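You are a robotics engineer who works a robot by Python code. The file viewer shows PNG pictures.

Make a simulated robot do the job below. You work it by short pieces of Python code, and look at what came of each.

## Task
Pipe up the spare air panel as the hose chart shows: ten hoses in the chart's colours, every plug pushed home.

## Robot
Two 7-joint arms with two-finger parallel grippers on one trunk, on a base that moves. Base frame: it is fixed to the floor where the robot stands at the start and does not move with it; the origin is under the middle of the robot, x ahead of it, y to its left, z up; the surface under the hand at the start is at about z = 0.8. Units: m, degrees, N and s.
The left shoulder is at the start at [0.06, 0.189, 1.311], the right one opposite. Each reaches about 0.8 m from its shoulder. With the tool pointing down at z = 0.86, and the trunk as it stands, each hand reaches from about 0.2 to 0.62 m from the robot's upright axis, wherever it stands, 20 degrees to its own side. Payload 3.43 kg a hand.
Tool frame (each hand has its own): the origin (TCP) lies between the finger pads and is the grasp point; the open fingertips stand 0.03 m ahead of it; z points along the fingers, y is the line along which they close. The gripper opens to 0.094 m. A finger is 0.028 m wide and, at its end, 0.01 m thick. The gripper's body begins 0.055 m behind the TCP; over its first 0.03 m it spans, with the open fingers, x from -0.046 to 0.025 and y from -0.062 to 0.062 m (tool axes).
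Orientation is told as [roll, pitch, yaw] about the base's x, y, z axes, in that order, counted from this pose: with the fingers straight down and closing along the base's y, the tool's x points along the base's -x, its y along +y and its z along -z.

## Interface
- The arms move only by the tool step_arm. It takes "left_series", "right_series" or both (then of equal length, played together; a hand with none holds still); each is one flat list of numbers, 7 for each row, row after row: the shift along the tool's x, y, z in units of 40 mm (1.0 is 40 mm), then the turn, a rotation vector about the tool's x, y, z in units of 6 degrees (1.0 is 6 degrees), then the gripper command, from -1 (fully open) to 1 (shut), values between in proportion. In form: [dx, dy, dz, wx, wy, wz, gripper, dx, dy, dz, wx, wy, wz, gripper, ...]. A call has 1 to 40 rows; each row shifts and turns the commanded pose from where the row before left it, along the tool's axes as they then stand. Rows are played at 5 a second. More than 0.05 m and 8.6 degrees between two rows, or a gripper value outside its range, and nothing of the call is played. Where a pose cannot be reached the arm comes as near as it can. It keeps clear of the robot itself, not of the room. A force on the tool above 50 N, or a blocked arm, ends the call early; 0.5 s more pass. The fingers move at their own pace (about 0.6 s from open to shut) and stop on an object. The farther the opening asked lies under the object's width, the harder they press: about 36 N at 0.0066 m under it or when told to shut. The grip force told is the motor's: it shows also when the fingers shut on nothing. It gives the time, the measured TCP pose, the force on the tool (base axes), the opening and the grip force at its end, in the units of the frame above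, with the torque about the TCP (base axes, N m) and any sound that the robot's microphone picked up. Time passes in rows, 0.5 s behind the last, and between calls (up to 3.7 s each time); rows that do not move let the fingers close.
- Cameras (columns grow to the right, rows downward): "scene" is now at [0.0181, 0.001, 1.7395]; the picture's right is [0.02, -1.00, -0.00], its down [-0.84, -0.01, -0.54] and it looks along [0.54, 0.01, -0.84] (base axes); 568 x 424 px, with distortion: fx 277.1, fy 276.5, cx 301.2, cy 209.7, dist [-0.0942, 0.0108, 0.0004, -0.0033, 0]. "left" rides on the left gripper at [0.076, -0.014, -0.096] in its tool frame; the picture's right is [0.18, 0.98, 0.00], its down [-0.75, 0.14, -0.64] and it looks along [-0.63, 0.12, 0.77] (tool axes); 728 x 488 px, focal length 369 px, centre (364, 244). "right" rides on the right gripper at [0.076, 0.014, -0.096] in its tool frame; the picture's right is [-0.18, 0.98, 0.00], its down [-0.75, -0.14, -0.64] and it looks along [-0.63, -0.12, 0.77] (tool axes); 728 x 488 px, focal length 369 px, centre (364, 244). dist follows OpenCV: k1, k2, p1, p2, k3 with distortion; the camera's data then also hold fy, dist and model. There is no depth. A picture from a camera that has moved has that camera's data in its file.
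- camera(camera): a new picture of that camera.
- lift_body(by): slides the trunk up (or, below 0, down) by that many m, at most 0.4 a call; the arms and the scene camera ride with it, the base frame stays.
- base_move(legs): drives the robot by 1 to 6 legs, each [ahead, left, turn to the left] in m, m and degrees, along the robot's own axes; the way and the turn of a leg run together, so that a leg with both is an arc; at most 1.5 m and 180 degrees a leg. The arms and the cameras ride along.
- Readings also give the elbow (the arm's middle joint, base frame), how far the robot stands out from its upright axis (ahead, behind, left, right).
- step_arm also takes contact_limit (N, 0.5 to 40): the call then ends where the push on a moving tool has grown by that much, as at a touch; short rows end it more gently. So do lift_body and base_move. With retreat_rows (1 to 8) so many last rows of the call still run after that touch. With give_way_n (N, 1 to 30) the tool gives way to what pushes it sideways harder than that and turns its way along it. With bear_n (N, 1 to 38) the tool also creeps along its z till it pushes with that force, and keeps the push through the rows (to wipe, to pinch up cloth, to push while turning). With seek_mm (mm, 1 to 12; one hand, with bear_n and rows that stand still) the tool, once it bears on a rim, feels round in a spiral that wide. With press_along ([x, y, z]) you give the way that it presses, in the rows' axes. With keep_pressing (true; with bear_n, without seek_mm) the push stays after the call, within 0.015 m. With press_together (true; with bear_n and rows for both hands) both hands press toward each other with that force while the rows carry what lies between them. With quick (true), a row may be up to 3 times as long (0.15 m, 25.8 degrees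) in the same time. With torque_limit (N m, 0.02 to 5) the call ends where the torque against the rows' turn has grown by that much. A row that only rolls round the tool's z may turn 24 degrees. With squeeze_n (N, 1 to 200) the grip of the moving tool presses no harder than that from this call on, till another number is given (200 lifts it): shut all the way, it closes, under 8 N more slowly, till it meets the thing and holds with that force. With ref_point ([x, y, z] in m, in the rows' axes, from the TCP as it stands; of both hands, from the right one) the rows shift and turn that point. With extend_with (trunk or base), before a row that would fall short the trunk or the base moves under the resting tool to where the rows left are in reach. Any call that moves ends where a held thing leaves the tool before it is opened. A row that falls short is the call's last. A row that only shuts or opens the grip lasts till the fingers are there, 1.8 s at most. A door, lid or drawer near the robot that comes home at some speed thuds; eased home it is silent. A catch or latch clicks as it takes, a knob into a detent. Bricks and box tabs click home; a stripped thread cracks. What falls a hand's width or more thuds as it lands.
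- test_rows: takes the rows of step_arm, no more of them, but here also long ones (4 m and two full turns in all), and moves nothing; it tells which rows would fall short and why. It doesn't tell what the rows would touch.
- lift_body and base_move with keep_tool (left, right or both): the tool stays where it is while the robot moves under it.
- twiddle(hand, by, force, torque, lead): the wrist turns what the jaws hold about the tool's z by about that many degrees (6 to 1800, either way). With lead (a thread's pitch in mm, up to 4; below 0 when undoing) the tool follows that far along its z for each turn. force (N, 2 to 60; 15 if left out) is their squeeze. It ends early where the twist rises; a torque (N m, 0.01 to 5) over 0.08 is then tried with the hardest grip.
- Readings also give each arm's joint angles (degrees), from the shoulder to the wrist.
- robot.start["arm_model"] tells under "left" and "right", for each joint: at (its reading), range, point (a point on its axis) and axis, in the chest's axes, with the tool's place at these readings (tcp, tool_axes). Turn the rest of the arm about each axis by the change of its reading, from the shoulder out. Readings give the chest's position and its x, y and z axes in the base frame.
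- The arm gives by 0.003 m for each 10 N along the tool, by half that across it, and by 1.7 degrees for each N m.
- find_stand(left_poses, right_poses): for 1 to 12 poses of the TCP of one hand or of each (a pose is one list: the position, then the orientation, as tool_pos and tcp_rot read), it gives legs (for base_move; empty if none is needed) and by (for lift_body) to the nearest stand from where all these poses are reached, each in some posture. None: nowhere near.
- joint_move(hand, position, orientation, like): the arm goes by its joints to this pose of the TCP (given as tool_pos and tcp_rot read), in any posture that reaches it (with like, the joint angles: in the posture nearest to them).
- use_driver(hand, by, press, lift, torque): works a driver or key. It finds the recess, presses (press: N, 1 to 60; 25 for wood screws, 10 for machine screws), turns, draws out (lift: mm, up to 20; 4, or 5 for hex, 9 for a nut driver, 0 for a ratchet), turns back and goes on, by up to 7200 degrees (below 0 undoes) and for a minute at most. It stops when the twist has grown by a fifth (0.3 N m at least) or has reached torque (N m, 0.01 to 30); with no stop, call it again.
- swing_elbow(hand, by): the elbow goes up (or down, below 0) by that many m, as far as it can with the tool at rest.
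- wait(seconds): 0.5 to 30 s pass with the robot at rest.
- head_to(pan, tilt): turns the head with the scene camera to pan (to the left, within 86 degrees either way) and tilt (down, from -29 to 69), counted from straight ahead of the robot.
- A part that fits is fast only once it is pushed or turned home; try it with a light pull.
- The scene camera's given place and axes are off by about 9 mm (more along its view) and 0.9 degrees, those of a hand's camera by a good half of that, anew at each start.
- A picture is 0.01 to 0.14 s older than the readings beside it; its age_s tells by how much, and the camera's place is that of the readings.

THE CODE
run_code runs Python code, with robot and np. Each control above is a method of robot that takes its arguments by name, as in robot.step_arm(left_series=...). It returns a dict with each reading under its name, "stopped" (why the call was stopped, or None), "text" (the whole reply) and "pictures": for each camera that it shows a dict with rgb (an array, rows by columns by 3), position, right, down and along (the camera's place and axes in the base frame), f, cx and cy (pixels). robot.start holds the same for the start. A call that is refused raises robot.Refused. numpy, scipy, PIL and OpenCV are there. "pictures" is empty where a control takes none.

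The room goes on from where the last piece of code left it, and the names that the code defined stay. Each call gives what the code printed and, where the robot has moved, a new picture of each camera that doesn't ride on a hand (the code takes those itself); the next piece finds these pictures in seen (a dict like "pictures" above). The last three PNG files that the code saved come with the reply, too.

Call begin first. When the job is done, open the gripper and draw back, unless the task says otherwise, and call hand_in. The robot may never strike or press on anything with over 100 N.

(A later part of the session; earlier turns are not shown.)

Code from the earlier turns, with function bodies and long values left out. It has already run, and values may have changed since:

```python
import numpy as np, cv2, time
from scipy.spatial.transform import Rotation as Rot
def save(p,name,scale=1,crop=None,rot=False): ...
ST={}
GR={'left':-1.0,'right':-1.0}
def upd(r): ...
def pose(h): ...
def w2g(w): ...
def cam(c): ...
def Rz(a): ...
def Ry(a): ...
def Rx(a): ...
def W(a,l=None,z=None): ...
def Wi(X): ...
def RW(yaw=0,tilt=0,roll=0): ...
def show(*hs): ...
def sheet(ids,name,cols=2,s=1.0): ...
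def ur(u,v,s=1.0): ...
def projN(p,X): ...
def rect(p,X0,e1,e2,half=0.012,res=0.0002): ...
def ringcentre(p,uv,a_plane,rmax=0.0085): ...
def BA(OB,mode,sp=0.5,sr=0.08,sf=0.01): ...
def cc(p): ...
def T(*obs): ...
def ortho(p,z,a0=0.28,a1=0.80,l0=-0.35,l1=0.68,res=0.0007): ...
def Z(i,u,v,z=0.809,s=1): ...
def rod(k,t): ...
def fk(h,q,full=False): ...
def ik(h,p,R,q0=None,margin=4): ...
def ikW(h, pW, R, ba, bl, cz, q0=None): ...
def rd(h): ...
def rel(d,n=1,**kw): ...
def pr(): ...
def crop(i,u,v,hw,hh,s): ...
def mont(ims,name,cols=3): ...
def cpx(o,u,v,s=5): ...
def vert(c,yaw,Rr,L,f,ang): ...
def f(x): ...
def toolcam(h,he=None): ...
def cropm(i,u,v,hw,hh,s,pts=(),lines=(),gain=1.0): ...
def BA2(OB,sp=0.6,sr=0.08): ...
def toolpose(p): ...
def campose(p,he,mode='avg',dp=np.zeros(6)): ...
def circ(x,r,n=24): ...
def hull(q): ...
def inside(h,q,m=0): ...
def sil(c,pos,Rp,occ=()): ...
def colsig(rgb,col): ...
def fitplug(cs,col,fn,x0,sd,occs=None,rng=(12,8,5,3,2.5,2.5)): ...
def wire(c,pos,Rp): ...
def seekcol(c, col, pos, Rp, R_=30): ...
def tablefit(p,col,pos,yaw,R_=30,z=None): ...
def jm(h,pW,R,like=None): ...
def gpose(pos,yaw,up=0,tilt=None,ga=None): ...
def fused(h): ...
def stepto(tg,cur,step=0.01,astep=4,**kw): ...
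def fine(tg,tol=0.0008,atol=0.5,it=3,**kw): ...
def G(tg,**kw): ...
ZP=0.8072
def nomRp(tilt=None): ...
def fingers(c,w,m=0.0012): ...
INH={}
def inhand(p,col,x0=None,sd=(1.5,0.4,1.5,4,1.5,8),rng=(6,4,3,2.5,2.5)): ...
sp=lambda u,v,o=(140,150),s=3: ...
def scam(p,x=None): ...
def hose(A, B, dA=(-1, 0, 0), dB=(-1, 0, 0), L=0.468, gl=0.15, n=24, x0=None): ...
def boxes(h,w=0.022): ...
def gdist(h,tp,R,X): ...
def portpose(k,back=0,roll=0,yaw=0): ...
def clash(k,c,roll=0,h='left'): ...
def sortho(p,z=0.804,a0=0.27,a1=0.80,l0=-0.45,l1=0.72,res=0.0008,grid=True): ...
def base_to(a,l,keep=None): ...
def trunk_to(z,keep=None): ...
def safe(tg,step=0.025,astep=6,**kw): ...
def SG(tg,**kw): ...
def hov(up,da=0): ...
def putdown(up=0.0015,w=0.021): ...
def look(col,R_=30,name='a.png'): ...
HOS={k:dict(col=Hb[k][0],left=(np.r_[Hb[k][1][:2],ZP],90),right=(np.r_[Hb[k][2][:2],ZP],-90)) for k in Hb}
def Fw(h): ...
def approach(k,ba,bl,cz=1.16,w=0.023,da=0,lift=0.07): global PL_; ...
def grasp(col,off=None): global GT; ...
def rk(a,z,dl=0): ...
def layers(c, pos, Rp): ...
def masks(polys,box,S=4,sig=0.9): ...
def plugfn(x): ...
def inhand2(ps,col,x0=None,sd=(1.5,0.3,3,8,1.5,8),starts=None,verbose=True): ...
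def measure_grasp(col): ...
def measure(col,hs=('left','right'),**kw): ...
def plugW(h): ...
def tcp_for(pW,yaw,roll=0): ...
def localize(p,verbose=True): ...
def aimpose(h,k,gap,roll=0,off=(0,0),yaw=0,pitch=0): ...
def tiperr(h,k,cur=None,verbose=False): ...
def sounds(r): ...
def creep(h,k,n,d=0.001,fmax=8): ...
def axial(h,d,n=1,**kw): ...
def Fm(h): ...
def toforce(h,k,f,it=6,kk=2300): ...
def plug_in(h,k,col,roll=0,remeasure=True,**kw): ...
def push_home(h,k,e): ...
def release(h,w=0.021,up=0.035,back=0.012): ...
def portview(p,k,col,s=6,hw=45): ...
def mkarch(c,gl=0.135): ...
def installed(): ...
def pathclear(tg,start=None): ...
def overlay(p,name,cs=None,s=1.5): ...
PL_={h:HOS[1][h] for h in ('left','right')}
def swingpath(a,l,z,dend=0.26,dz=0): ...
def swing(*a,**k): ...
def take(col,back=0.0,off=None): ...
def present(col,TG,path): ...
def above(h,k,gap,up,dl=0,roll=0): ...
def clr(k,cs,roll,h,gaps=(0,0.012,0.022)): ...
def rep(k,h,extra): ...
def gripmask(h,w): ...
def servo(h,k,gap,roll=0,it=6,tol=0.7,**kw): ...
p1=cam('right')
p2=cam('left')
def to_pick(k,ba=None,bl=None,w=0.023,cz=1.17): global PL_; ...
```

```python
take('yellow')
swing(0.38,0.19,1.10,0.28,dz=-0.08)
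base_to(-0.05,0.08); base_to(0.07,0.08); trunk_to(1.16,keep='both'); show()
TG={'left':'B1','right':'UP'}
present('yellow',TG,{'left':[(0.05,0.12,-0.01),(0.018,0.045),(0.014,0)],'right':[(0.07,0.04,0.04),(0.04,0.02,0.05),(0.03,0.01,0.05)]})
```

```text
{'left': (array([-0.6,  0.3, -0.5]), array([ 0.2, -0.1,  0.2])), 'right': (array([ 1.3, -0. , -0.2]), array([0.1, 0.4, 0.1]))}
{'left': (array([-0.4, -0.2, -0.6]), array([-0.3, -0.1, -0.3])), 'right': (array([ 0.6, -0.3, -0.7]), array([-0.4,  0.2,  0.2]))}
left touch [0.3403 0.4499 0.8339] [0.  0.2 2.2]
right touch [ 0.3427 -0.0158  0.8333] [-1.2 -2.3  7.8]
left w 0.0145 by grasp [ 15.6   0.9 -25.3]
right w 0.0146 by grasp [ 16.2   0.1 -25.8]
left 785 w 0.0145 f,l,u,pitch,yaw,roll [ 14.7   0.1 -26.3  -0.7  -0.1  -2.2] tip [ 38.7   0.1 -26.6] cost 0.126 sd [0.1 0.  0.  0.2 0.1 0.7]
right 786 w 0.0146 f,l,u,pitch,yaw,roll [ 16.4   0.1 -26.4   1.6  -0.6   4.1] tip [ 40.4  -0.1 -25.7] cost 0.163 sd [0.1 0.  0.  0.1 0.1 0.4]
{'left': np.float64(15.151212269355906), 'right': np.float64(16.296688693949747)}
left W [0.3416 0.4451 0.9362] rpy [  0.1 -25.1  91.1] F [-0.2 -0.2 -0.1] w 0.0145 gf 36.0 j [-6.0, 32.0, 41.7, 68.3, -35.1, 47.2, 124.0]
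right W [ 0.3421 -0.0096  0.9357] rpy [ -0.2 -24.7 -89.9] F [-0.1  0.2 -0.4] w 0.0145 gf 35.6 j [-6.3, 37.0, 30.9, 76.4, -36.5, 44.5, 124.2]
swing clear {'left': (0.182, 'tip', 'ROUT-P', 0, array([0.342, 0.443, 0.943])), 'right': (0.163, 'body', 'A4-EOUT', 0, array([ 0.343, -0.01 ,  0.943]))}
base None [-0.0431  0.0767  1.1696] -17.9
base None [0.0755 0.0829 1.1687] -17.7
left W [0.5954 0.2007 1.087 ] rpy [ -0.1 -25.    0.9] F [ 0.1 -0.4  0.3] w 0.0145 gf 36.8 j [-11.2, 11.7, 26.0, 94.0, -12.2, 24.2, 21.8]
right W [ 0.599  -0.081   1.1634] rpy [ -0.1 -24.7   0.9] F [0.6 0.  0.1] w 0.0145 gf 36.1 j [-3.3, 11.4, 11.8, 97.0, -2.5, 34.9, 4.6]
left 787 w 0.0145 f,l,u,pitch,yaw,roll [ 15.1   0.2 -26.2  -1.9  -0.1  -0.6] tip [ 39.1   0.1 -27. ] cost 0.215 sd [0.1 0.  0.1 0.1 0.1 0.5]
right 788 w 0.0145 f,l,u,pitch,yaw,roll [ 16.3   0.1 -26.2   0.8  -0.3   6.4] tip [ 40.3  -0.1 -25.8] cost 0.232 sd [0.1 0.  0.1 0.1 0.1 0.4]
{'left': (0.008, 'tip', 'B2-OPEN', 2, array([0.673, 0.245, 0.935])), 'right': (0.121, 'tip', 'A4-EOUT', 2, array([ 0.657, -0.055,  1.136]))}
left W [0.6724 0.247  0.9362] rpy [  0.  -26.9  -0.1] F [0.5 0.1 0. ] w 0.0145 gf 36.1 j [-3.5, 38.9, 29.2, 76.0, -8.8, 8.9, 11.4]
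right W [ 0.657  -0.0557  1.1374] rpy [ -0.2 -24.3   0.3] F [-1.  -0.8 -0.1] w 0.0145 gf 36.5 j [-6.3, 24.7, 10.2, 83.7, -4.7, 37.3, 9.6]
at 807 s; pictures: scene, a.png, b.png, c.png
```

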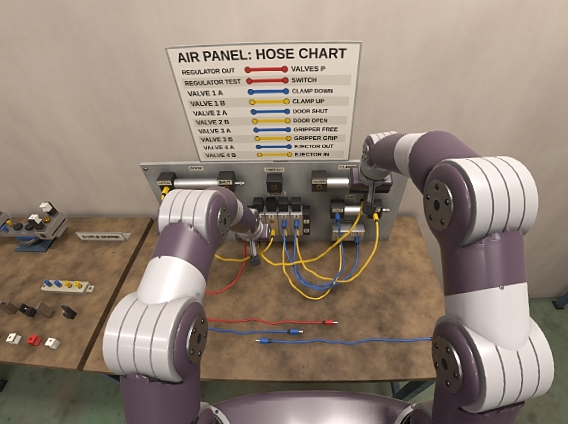

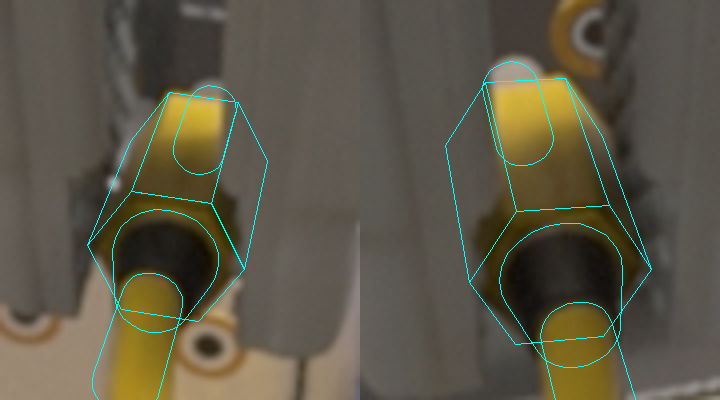

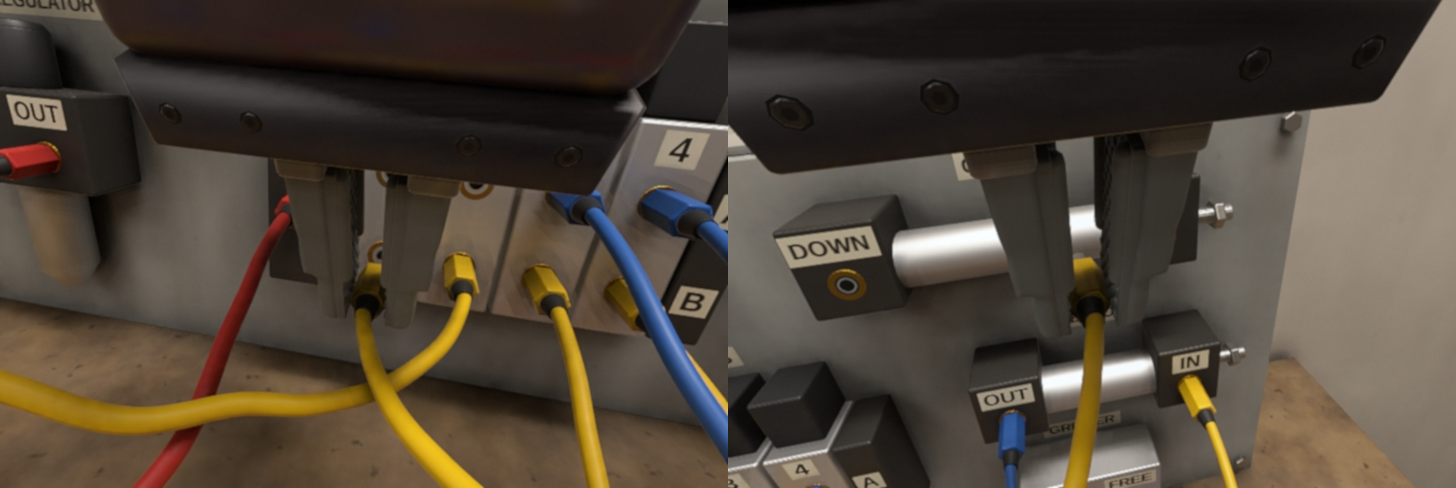

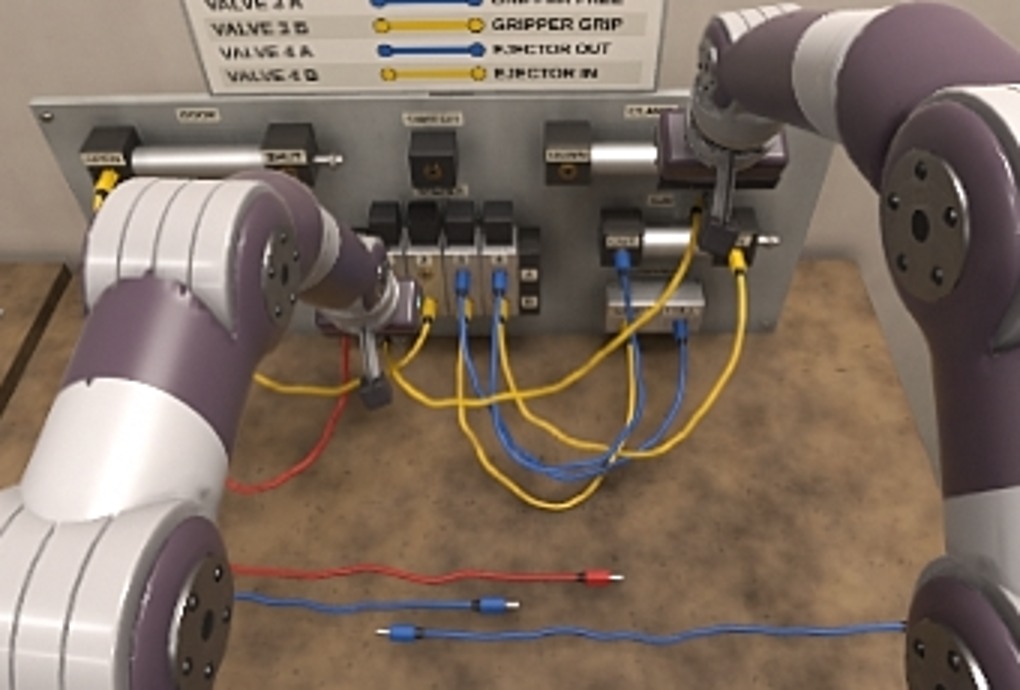

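```python
plug_in('left','B1','yellow'); release('left',up=0.065,back=0.012); p1=cam('left')
safe({'left':[(W(0.63,0.27,1.10),RW(0,20))]})
safe({'right':[above('right','UP',0.02,0)]},step=0.008,contact_limit=4); show('right')
p2=cam('right'); sheet([p1['id'],p2['id']],'b.png'); save(cam('scene'),'a.png',3,crop=(130,130,470,360))
```

```text
left 792 w 0.0145 f,l,u,pitch,yaw,roll [ 15.1   0.1 -26.3  -1.2  -0.2   0. ] tip [ 39.1   0.  -26.8] cost 0.198 sd [0.1 0.  0.1 0.1 0.1 0.5]
  left B1 tip [-15.2   1.    1.3] ang [-0.4  0.7] F [0.5 0.1 0. ]
  left B1 tip [-4.8 -0.6 -1.5] ang [-0.3 -0. ] F [0.  0.2 0.2]
  left B1 tip [-5.3 -0.8 -1. ] ang [-0.3  0.1] F [-0.5 -0.7  1.3]
  left B1 tip [-4.9 -0.3  0.7] ang [-0.3  0.1] F [-0.2 -1.3  0.2]
  left B1 tip [-4.7  0.5 -0.3] ang [-0.3  0. ] F [ 0.3 -0.3  0.4]
   tip [ 1.5  0.4 -0.1] F [-2.1  2.1  0.7] 
   tip [ 2.2  1.3 -0.3] F [-3.9  2.1 -1. ] 0.0145 []
   tip [ 4.7  1.  -1.1] F [-3.4  0.2 -1.5] 0.0145 []
   tip [5.6 0.5 0.1] F [-5.9  1.  -0.6] 0.0145 []
   tip [7.1 1.5 0.1] F [-9.8 -0.7  0.4] 0.0145 []
   tip [ 7.2  0.9 -0.9] F [-12.6  -0.1   0.8] 0.0145 []
   tip [11.   0.4 -0.8] F [-10.1  -0.2  -0.4] 0.0145 ['heard: snap']
   tip [11.7  1.  -0.8] F [-10.   -0.2  -1.3] 0.0145 []
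   tip [11.4  0.5 -0.7] F [-14.7  -2.1  -0.5] 0.0145 []
   tip [11.4  0.5 -0.3] F [-18.7  -0.1   1.9] 0.0145 []
   tip [12.1  0.7 -0.8] F [-7.1  1.7 -2.7] 0.0145 []
   tip [11.6  1.  -0.1] F [ 1.8  0.4 -2.3] 0.0145 []
   tip [12.2  0.7 -0.1] F [ 7.7 -0.1 -5.4] 0.0145 []
   tip [12.2  0.7  0. ] F [ 3.1 -0.1 -2.6] 0.0145 []
   tip [11.7  0.7  0.9] F [ 0.1 -0.3 -2.2] 0.0145 []
B1 {'snap': True, 'depth': 11.4, 'F': -18.7, 'pull': 3.1, 'depth_pull': 12.2}
right W [ 0.6666 -0.1047  1.1251] rpy [ -0.2 -24.2  -0.3] F [ 0.1  0.1 -0.1] w 0.0145 gf 36.0 j [-0.1, 26.5, 10.6, 82.4, -0.8, 36.1, 1.4]
at 837 s; pictures: scene, c.png, b.png, a.png
```

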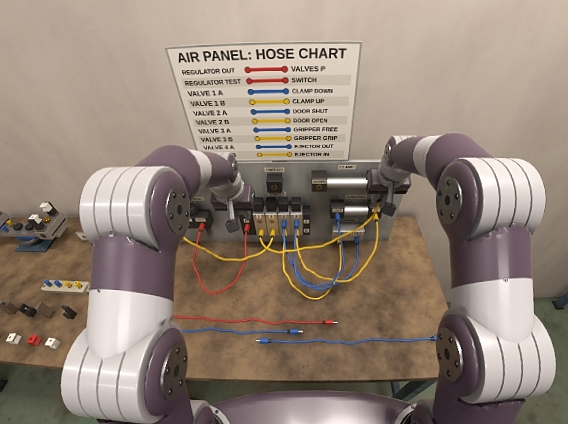

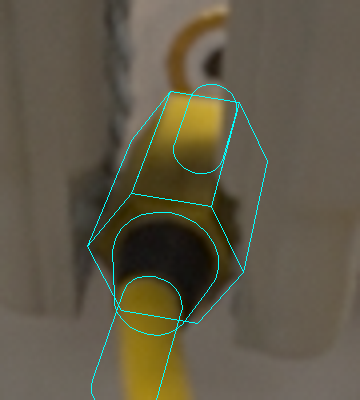

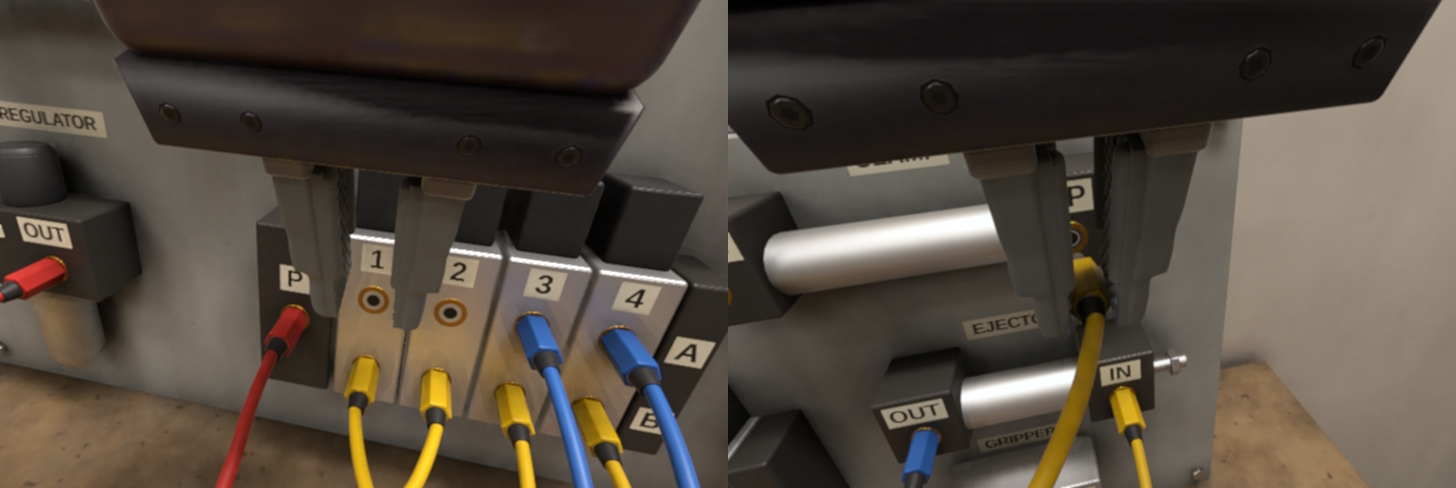

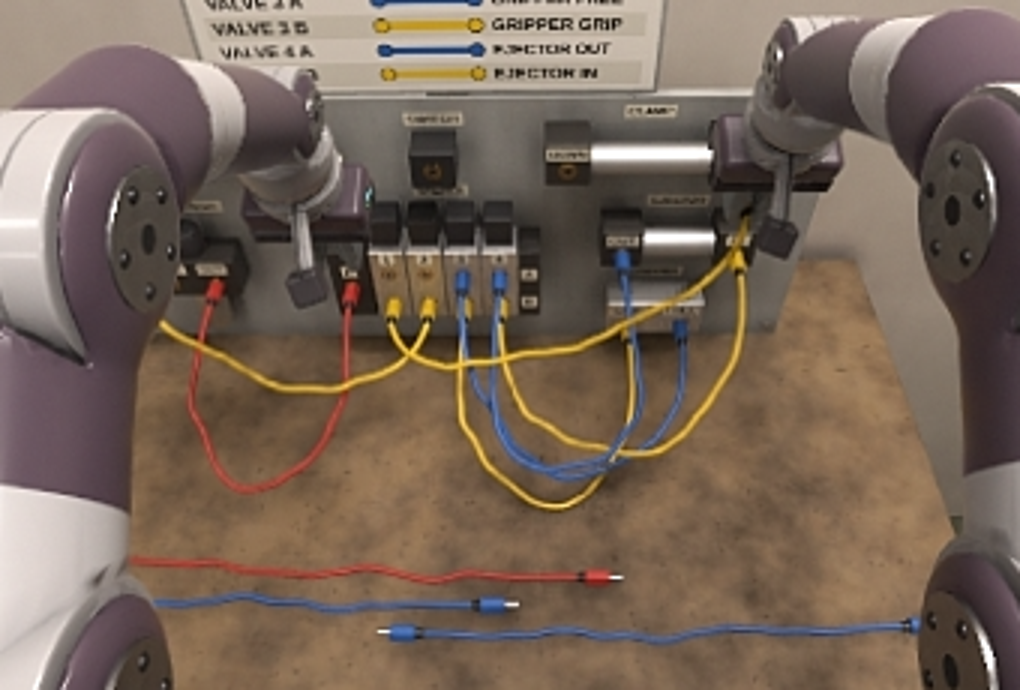

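```python
plug_in('right','UP','yellow'); release('right'); p2=cam('right'); save(p2,'d.png',1,rot=True)
to_pick(2,w=0.0215)
```

```text
right 816 w 0.0145 f,l,u,pitch,yaw,roll [ 16.3  -0.1 -26.    0.5   0.    5.2] tip [ 40.3  -0.1 -25.8] cost 0.244 sd [0.1 0.  0.1 0.1 0.1 0.4]
  right UP tip [-20.5  -0.2  -1.3] ang [-0.4 -0.3] F [ 0.1  0.1 -0.1]
  right UP tip [-3.5 -0.3  0.9] ang [0.  0.1] F [ 0.5  0.3 -0.7]
  right UP tip [-3.2  0.6 -0.4] ang [0.1 0.1] F [-0.4  0.9 -0.1]
  right UP tip [-3.3  0.6 -0.3] ang [0.1 0.1] F [ 0.9 -0.2  0.5]
   tip [ 2.4 -0.1 -0.8] F [-2.2  0.3 -3.1] 
   tip [ 4.1  0.5 -0.1] F [-4.7  0.5 -2.7] 0.0145 []
   tip [ 5.2  0.6 -0.9] F [-3.6  1.5 -2.1] 0.0145 []
   tip [ 6.   0.3 -0.6] F [-5.3  2.1 -3. ] 0.0145 []
   tip [ 6.4  0.2 -0.1] F [-7.7  2.1 -4.8] 0.0145 []
   tip [ 8.   0.2 -0.8] F [-11.9   0.4  -2.1] 0.0145 []
   tip [10.9  0.3 -0.6] F [-9.9  1.4 -2.4] 0.0145 ['heard: snap']
   tip [10.9  0.5 -0.2] F [-10.1   0.6  -4.3] 0.0145 []
   tip [13.   0.3  0.2] F [-14.6   0.1  -2.6] 0.0145 []
   tip [13.   0.3  0.1] F [-17.2   0.4  -2.1] 0.0145 []
   tip [12.7  0.3  0.2] F [-2.9 -0.  -2.8] 0.0145 []
   tip [12.   0.5 -0. ] F [ 3.3  0.5 -3.7] 0.0145 []
   tip [12.2 -0.1 -0.5] F [-0.4  0.6 -3. ] 0.0145 []
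UP {'snap': True, 'depth': 13.0, 'F': -17.2, 'pull': 3.3, 'depth_pull': 12.0}
back 0.18834785664865505 {'left': (0.113, 'tip', 'B2-OPEN', 0, array([0.6  , 0.268, 1.098])), 'right': (0.029, 'tip', 'B1-UP', 0, array([ 0.681, -0.106,  1.162]))}
base None [-0.1145  0.0845  1.1682] -18.6
standby {'left': (0.168, 'tip', 'B2-OPEN', 0, array([0.425, 0.284, 1.066])), 'right': (0.141, 'tip', 'B1-UP', 0, array([ 0.493, -0.113,  1.157]))}
base None [-0.1032 -0.0331  1.1685] -18.7
down {'left': (0.09, 'cam', 'A4-EOUT', 3, array([0.399, 0.197, 0.841])), 'right': (0.135, 'cam', 'B4-EIN', 3, array([ 0.399, -0.267,  0.834]))}
left W [0.3968 0.1984 0.8684] rpy [  0.  -24.7  89.7] F [-0.4 -0.3 -0.5] w 0.0215 gf 0.0 j [-5.3, 41.7, 43.1, 63.2, -39.2, 41.4, 127.4]
right W [ 0.3976 -0.2652  0.8682] rpy [ -0.1 -25.1 -90.3] F [-0.1  0.7 -0.4] w 0.0216 gf 0.1 j [-5.8, 45.4, 36.5, 67.1, -39.9, 40.9, 128.5]
left plug [0.3983 0.2118 0.8072] moved [-0.4 -1.8] yaw 89.6 0.25 84 99
right plug [ 0.3988 -0.2826  0.8072] moved [-0.5  0.5] yaw -90.3 0.23 98 114
at 873 s; pictures: scene, b.png, a.png, c.png
```

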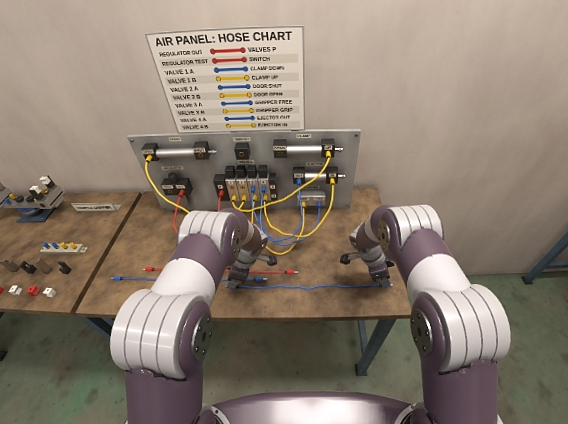

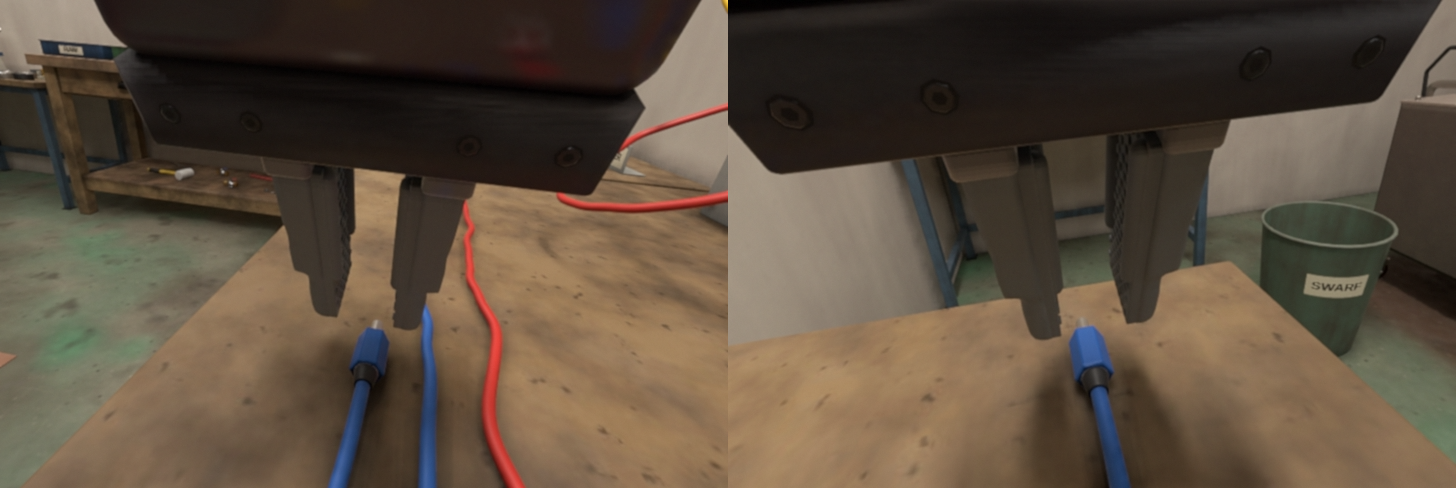

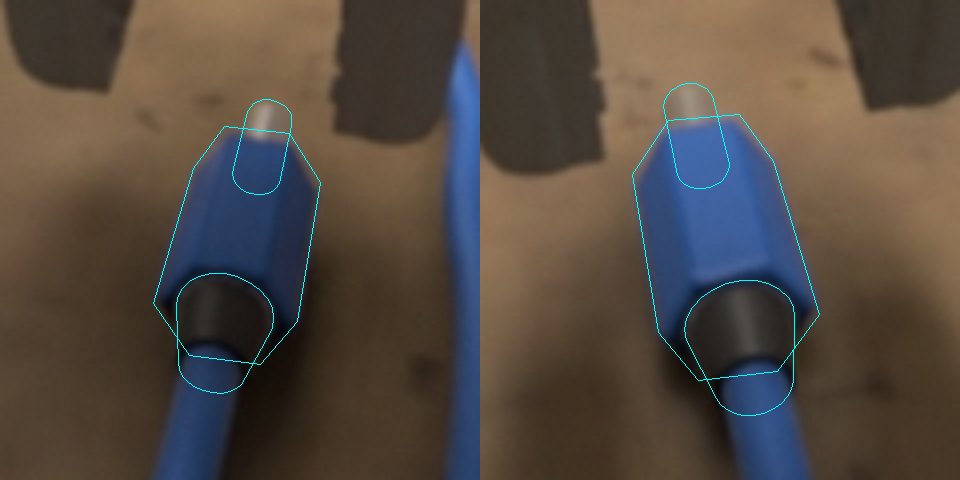

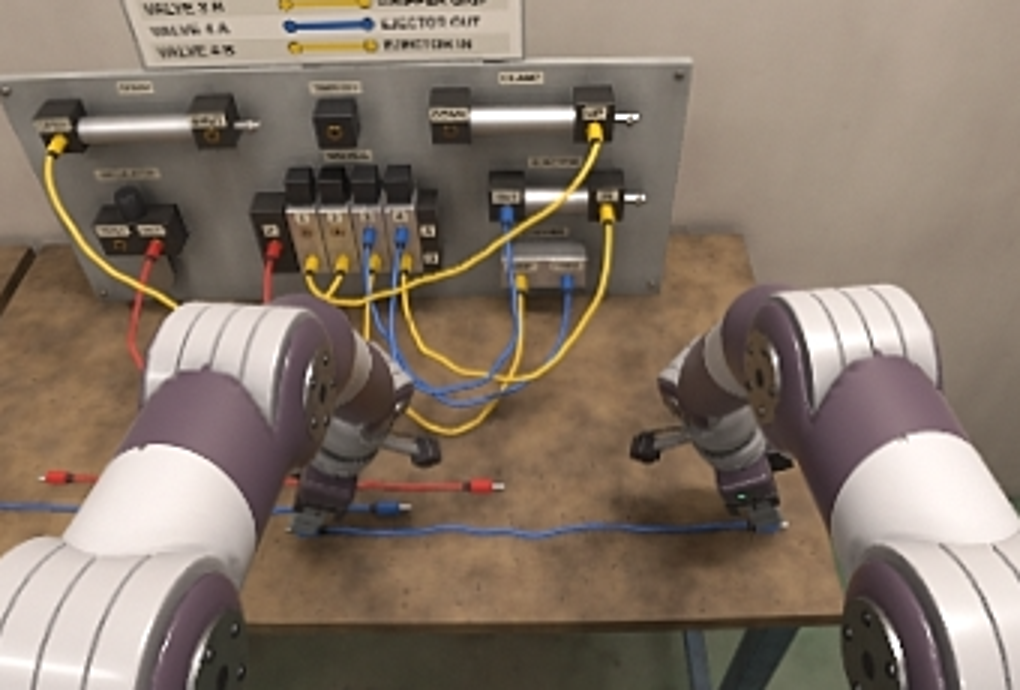

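```python
take('blue',off={'left':-0.001})
swing(0.42,-0.02,1.11,0.22,dz=-0.08)
base_to(-0.06,0.14); base_to(0.07,0.14); trunk_to(1.16,keep='both'); show()
TG={'left':'A1','right':'DOWN'}
present('blue',TG,{'left':[(0.05,0.10),(0.022,0.04),(0.018,0)],'right':[(0.07,0.04,-0.01),(0.04,0.02,-0.01),(0.03,0.0,-0.01)]})
```

```text
{'left': (array([-0.1, -0.1, -0.5]), array([-0.2,  0. , -0. ])), 'right': (array([0.3, 1.1, 0.9]), array([-0.1, -0.1, -0.1]))}
{'left': (array([-0.3,  1.2, -0.2]), array([-0.2, -0.1, -0. ])), 'right': (array([ 1.5, -1.3, -0.2]), array([-0. ,  0.3,  0.3]))}
left touch [0.3965 0.1955 0.8327] [0.1 2.5 3. ]
right touch [ 0.3972 -0.2661  0.8332] [0.5 2.5 1.7]
left w 0.0146 by grasp [ 15.7  -1.9 -26. ]
right w 0.0145 by grasp [ 16.    2.  -25.7]
left 868 w 0.0146 f,l,u,pitch,yaw,roll [ 16.3   0.1 -26.3  -0.6   0.3  -2.2] tip [ 40.3   0.2 -26.5] cost 0.310 sd [0.1 0.  0.  0.2 0.1 0.5]
right 869 w 0.0145 f,l,u,pitch,yaw,roll [ 16.7   0.1 -26.3  -0.2  -0.5   3. ] tip [ 40.7  -0.1 -26.4] cost 0.301 sd [0.1 0.  0.  0.1 0.1 0.3]
{'left': np.float64(15.999840732678672), 'right': np.float64(16.371465670026122)}
left W [0.3968 0.1898 0.9355] rpy [ -0.1 -25.2  89.7] F [ 0.6 -0.3  0.2] w 0.0146 gf 36.4 j [-6.7, 32.3, 41.4, 68.3, -35.6, 46.9, 123.4]
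right W [ 0.3935 -0.2588  0.9353] rpy [  0.2 -25.1 -90.3] F [-0.   1.  -0.2] w 0.0145 gf 36.1 j [-6.8, 35.2, 35.5, 72.7, -36.2, 45.5, 124.6]
swing clear {'left': (0.132, 'cam', 'A4-EOUT', 0, array([0.396, 0.191, 0.943])), 'right': (0.162, 'cam', 'B4-EIN', 0, array([ 0.394, -0.259,  0.943]))}
base None [-0.0541  0.1472  1.1688] -18.7
base None [0.0742 0.1388 1.1688] -18.8
left W [0.5831 0.2634 1.0978] rpy [  0.1 -24.9   0.4] F [ 0.2 -0.  -0.2] w 0.0146 gf 35.8 j [-10.0, 8.9, 25.2, 97.3, -11.1, 24.4, 19.8]
right W [0.5876 0.0401 1.1771] rpy [  0.  -25.1  -0.3] F [-0.5  0.2 -0.1] w 0.0145 gf 36.0 j [-14.1, 8.2, 16.6, 92.2, -9.5, 38.8, 20.3]
left 870 w 0.0146 f,l,u,pitch,yaw,roll [ 16.    0.1 -26.   -1.7   0.3  -1.8] tip [ 40.    0.2 -26.7] cost 0.279 sd [0.1 0.  0.1 0.1 0.1 0.4]
right 871 w 0.0145 f,l,u,pitch,yaw,roll [ 16.4   0.  -25.9  -2.2  -0.4   5. ] tip [ 40.4  -0.1 -26.8] cost 0.286 sd [0.1 0.  0.1 0.1 0.1 0.3]
{'left': (0.022, 'tip', 'ROUT-P', 2, array([0.669, 0.245, 0.98 ])), 'right': (0.069, 'tip', 'B1-UP', 2, array([0.656, 0.046, 1.125]))}
left W [0.6711 0.2443 0.9819] rpy [  0.2 -26.7  -0.1] F [-0.2 -0.1  0.2] w 0.0146 gf 35.9 j [-10.5, 34.1, 27.5, 76.9, -18.3, 16.0, 27.1]
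right W [0.6577 0.047  1.124 ] rpy [ -0.2 -27.1   0.3] F [0.9 0.4 1.2] w 0.0145 gf 36.1 j [-12.9, 22.6, 17.1, 80.8, -10.6, 33.3, 19.9]
at 904 s; pictures: scene, a.png, b.png, c.png
```

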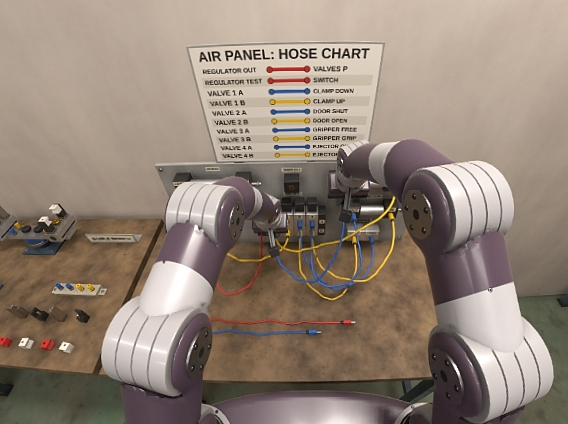

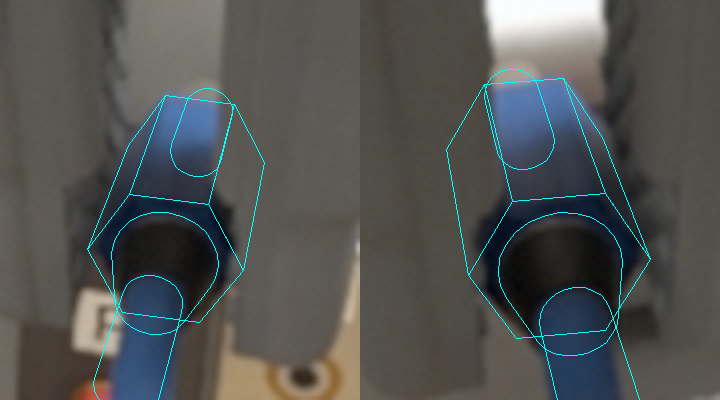

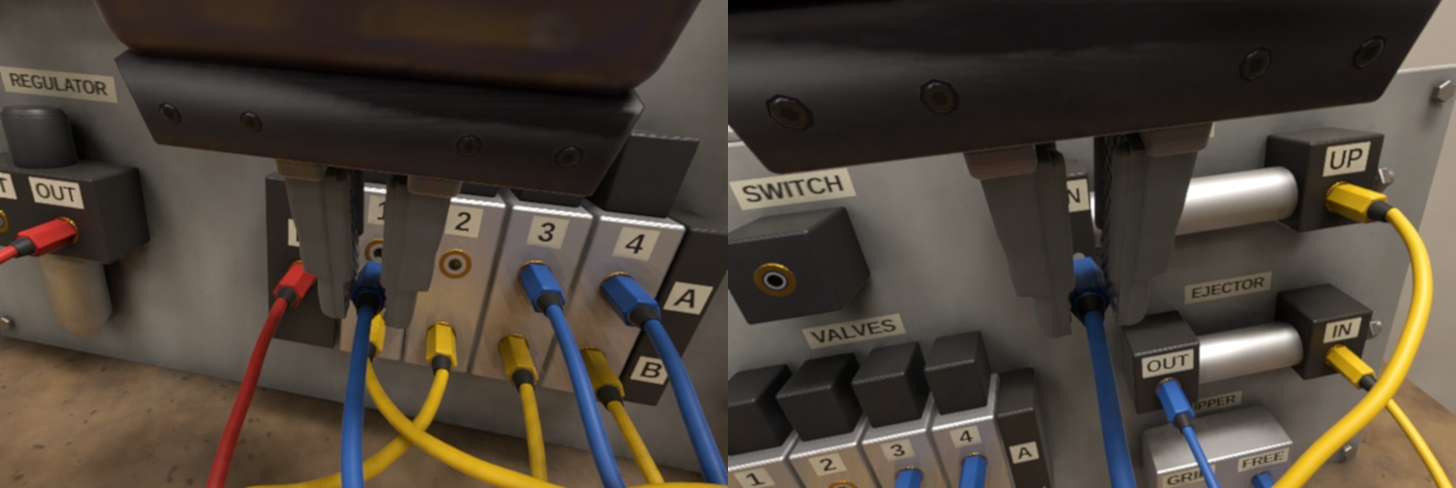

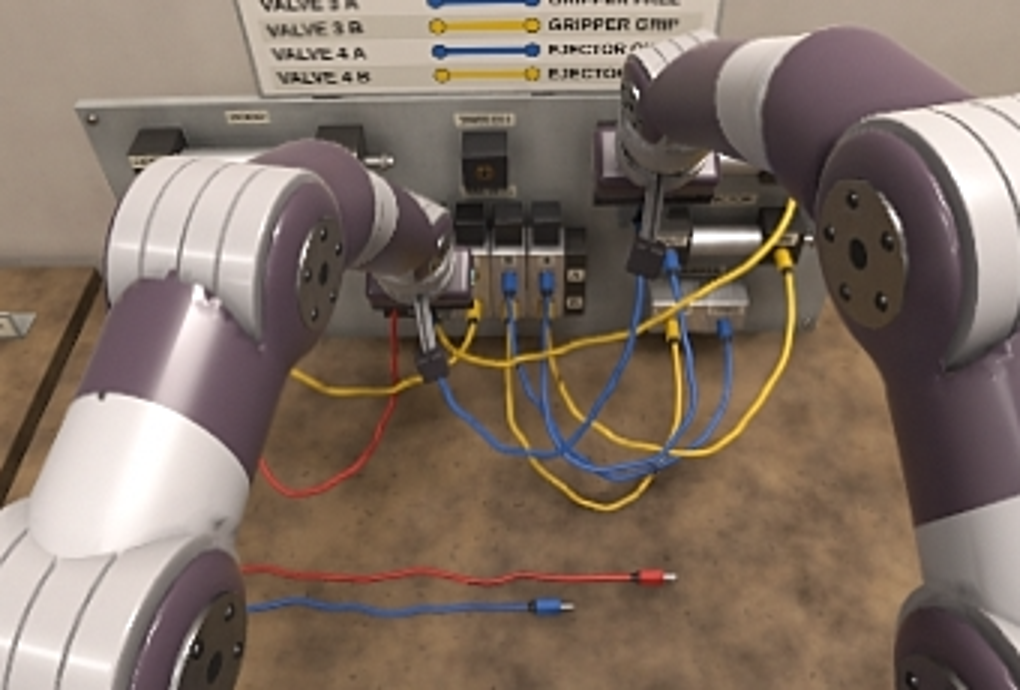

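```python
def shrink(h):
    x=INH[h][2].copy(); tipu=x[2]+24*np.sin(np.radians(x[3])); x[3]*=0.3; x[2]=0.5*(tipu-26.3)-24*np.sin(np.radians(x[3])); x[1]*=0.5; x[4]=0; INH[h]=(*plugfn(x),x)
def plug_in(h,k,col,roll=0,remeasure=True,**kw):
    ims=measure(col,[h]) if remeasure else []
    if ims: mont(ims,'c.png',1)
    x=INH[h][2]
    if remeasure:
        if (ST[h+'_width']<0.0137 or abs(x[3])>4 or abs(x[2]+26.3)>1.5): raise RuntimeError('plug shifted in the hand')
        shrink(h)
    e=servo(h,k,0.004,roll,**kw)
    if np.linalg.norm(e[1:]-np.array(kw.get('off',(0,0)))*1000)>1.3 or e[0]<-7: raise RuntimeError('not aligned')
    return push_home(h,k,e)
plug_in('left','A1','blue'); release('left',up=0.05,back=0.012); p1=cam('left')
safe({'left':[(W(0.63,0.29,1.11),RW(0,20))]})
safe({'right':[above('right','DOWN',0.02,0)]},step=0.008,contact_limit=4)
plug_in('right','DOWN','blue'); release('right'); p2=cam('right')
sheet([p1['id'],p2['id']],'b.png')
```

```text
left 875 w 0.0146 f,l,u,pitch,yaw,roll [ 16.    0.2 -25.9  -0.7   0.3   0. ] tip [ 40.    0.3 -26.2] cost 0.479 sd [0.1 0.  0.1 0.1 0.1 0.3]
  left ports ['A2'] corr [-0.2 -0.8 -0.2] res [-0.1 -0.1]
  left A1 tip [-15.6  -1.7   1.5] ang [-0.2  1.4] F [-0.2 -0.1  0.2]
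  left A1 tip [-4.7  1.  -1.7] ang [-0.2  0.1] F [ 0.5 -0.2 -0.3]
  left A1 tip [-4.8  0.1 -1.2] ang [-0.2  0.2] F [ 0.3  0.5 -0.8]
  left A1 tip [-6.2  1.   0.3] ang [-0.2  0.2] F [-0.8 -0.5  0.2]
  left A1 tip [-5.3 -0.1 -0. ] ang [-0.2  0.2] F [-0.4 -0.4 -0.6]
   tip [ 1.7 -0.5  0. ] F [-4.  -2.1  1.7] 
   tip [ 3.9 -0.5 -0. ] F [-3.2 -2.   0.8] 0.0146 []
   tip [ 5.  -0.5 -0.1] F [-6.7 -2.2  2.6] 0.0146 []
   tip [ 5.4 -0.5 -0.1] F [-9.5 -2.   2.5] 0.0146 []
   tip [ 6.2 -0.5 -0.1] F [-11.7  -0.1   1.9] 0.0146 []
   tip [ 5.8 -0.3  0.4] F [-13.4  -0.2   2.1] 0.0146 []
   tip [ 9.9 -0.3  0.2] F [-10.7  -0.1   2.6] 0.0146 ['heard: snap']
   tip [ 9.8 -0.2  0.3] F [-14.4   0.4   2.4] 0.0146 []
   tip [10.3 -0.3  0. ] F [-17.3  -0.2   1.2] 0.0146 []
   tip [10.5 -0.3 -0.1] F [-7.2 -1.2  2.3] 0.0146 []
   tip [ 9.8 -0.1  0.3] F [ 3.7 -0.1 -0.5] 0.0146 []
   tip [10.2 -0.2  0. ] F [ 2.4 -1.8 -0.6] 0.0146 []
   tip [10.4 -0.2  0. ] F [ 0.1 -2.5 -0.4] 0.0146 []
A1 {'snap': True, 'depth': 10.3, 'F': -17.3, 'pull': 3.7, 'depth_pull': 9.8}
right 895 w 0.0145 f,l,u,pitch,yaw,roll [ 16.4   0.  -25.8  -1.8  -0.3   4.4] tip [ 40.4  -0.1 -26.5] cost 0.288 sd [0.1 0.  0.1 0.1 0.1 0.4]
  right ports ['SW'] corr [ 0.2 -0.1  0.2] res [-0.  0.]
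  right DOWN tip [-18.7  -0.4   1.1] ang [-0.2  1.8] F [-1.2 -0.6  0.2]
  right DOWN tip [-4.7  1.1  0.2] ang [0.2 0.2] F [ 0.6  0.4 -0.2]
  right DOWN tip [-4.7  0.4  0.1] ang [0.2 0.2] F [-0.5 -0.1  0.5]
   tip [ 1.2  0.6 -0.1] F [-2.6  0.1 -2.2] 
   tip [ 3.6  0.2 -0.1] F [-3.6  1.3 -1.2] 0.0145 []
   tip [ 5.1 -0.1  0.6] F [-6.5  1.8 -1.5] 0.0145 []
   tip [ 6.3 -0.1  0.3] F [-9.1  2.2 -2. ] 0.0145 []
   tip [ 6.4 -0.4 -0.5] F [-11.8   1.5  -0.2] 0.0145 []
   tip [ 9.9  1.  -0.5] F [-10.    3.1  -1.8] 0.0145 ['heard: snap']
   tip [10.9  0.1  0.2] F [-10.6   0.6  -0.7] 0.0145 []
   tip [11.5 -0.1  0.3] F [-15.3   0.4  -0.9] 0.0145 []
   tip [11.3 -0.2  0.1] F [-2.3  1.9 -0.4] 0.0145 []
   tip [11.3  0.4  0.3] F [ 6.1  1.8 -0.5] 0.0145 []
   tip [10.9  1.1  0.2] F [ 4.6  3.2 -1. ] 0.0145 []
   tip [11.1  1.1 -0.1] F [-0.4  1.8 -0.8] 0.0145 []
DOWN {'snap': True, 'depth': 11.5, 'F': -15.3, 'pull': 4.6, 'depth_pull': 10.9}
at 946 s; pictures: scene, c.png, b.png
```

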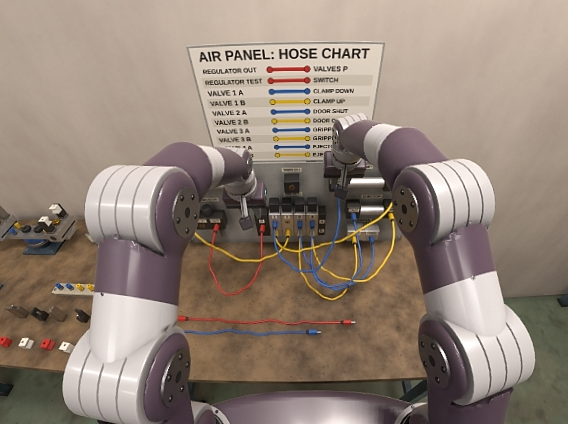

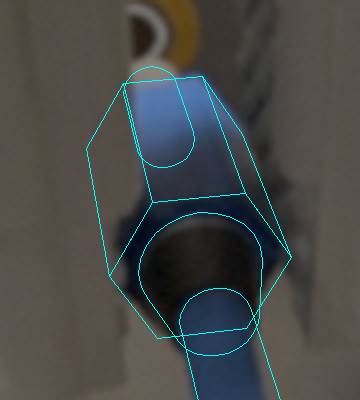

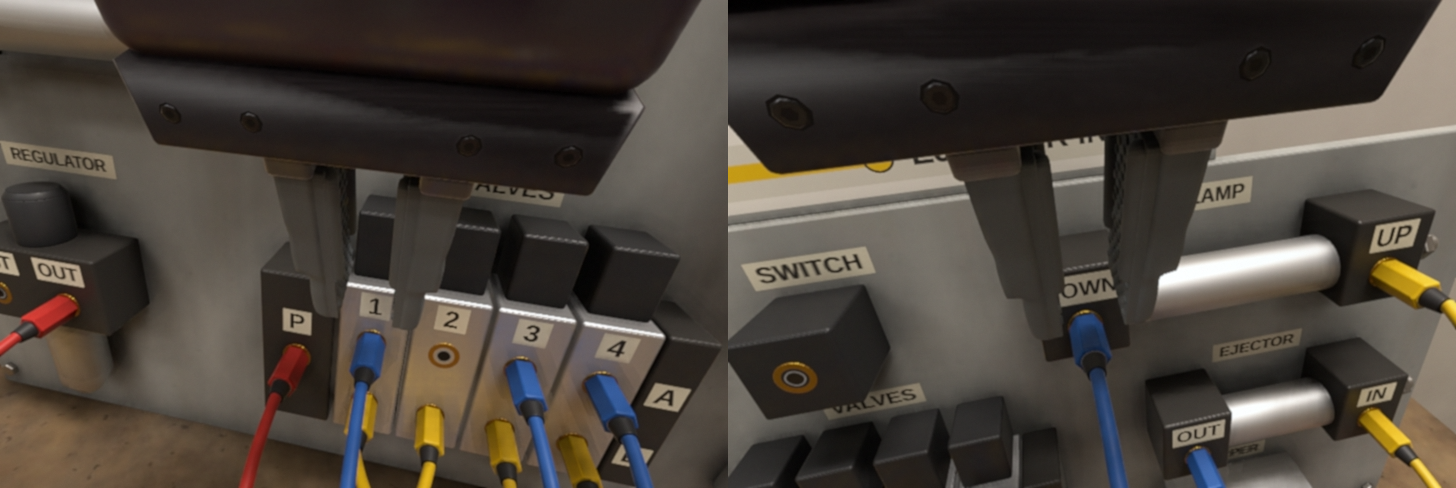

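```python
HOS[8]['left']=(W(0.426,0.626,ZP),90); HOS[8]['right']=(W(0.425,0.128,ZP),-90)
to_pick(8,w=0.0215)
```

```text
back 0.18672745338238828 {'left': (0.113, 'tip', 'B2-OPEN', 0, array([0.592, 0.288, 1.11 ])), 'right': (0.026, 'tip', 'A1-DOWN', 0, array([0.679, 0.056, 1.161]))}
base None [-0.1019  0.1413  1.1687] -19.0
standby {'left': (0.148, 'tip', 'B2-OPEN', 0, array([0.434, 0.336, 1.065])), 'right': (0.091, 'tip', 'A1-DOWN', 0, array([0.493, 0.03 , 1.136]))}
base None [-0.0738  0.3779  1.1693] -18.5
down {'left': (0.098, 'cam', 'ROUT-P', 3, array([0.426, 0.609, 0.834])), 'right': (0.069, 'body', 'A1-DOWN', 2, array([0.424, 0.144, 0.877]))}
left W [0.4285 0.6079 0.8697] rpy [  0.3 -25.   89.9] F [-0.8 -0.6 -0.1] w 0.0214 gf 0.0 j [-5.5, 42.5, 41.8, 63.1, -38.6, 42.2, 126.8]
right W [0.4262 0.1438 0.8679] rpy [ -0.3 -25.1 -89.9] F [ 0.5 -0.8  0.3] w 0.0214 gf 0.1 j [-5.8, 43.2, 41.0, 63.6, -39.1, 41.9, 127.5]
left plug [0.427  0.6266 0.8072] moved [1.  0.6] yaw 90.2 0.25 86 96
right plug [0.4266 0.13   0.8072] moved [1.6 2. ] yaw -90.1 0.24 101 117
at 956 s; pictures: scene, b.png, a.png, c.png
```

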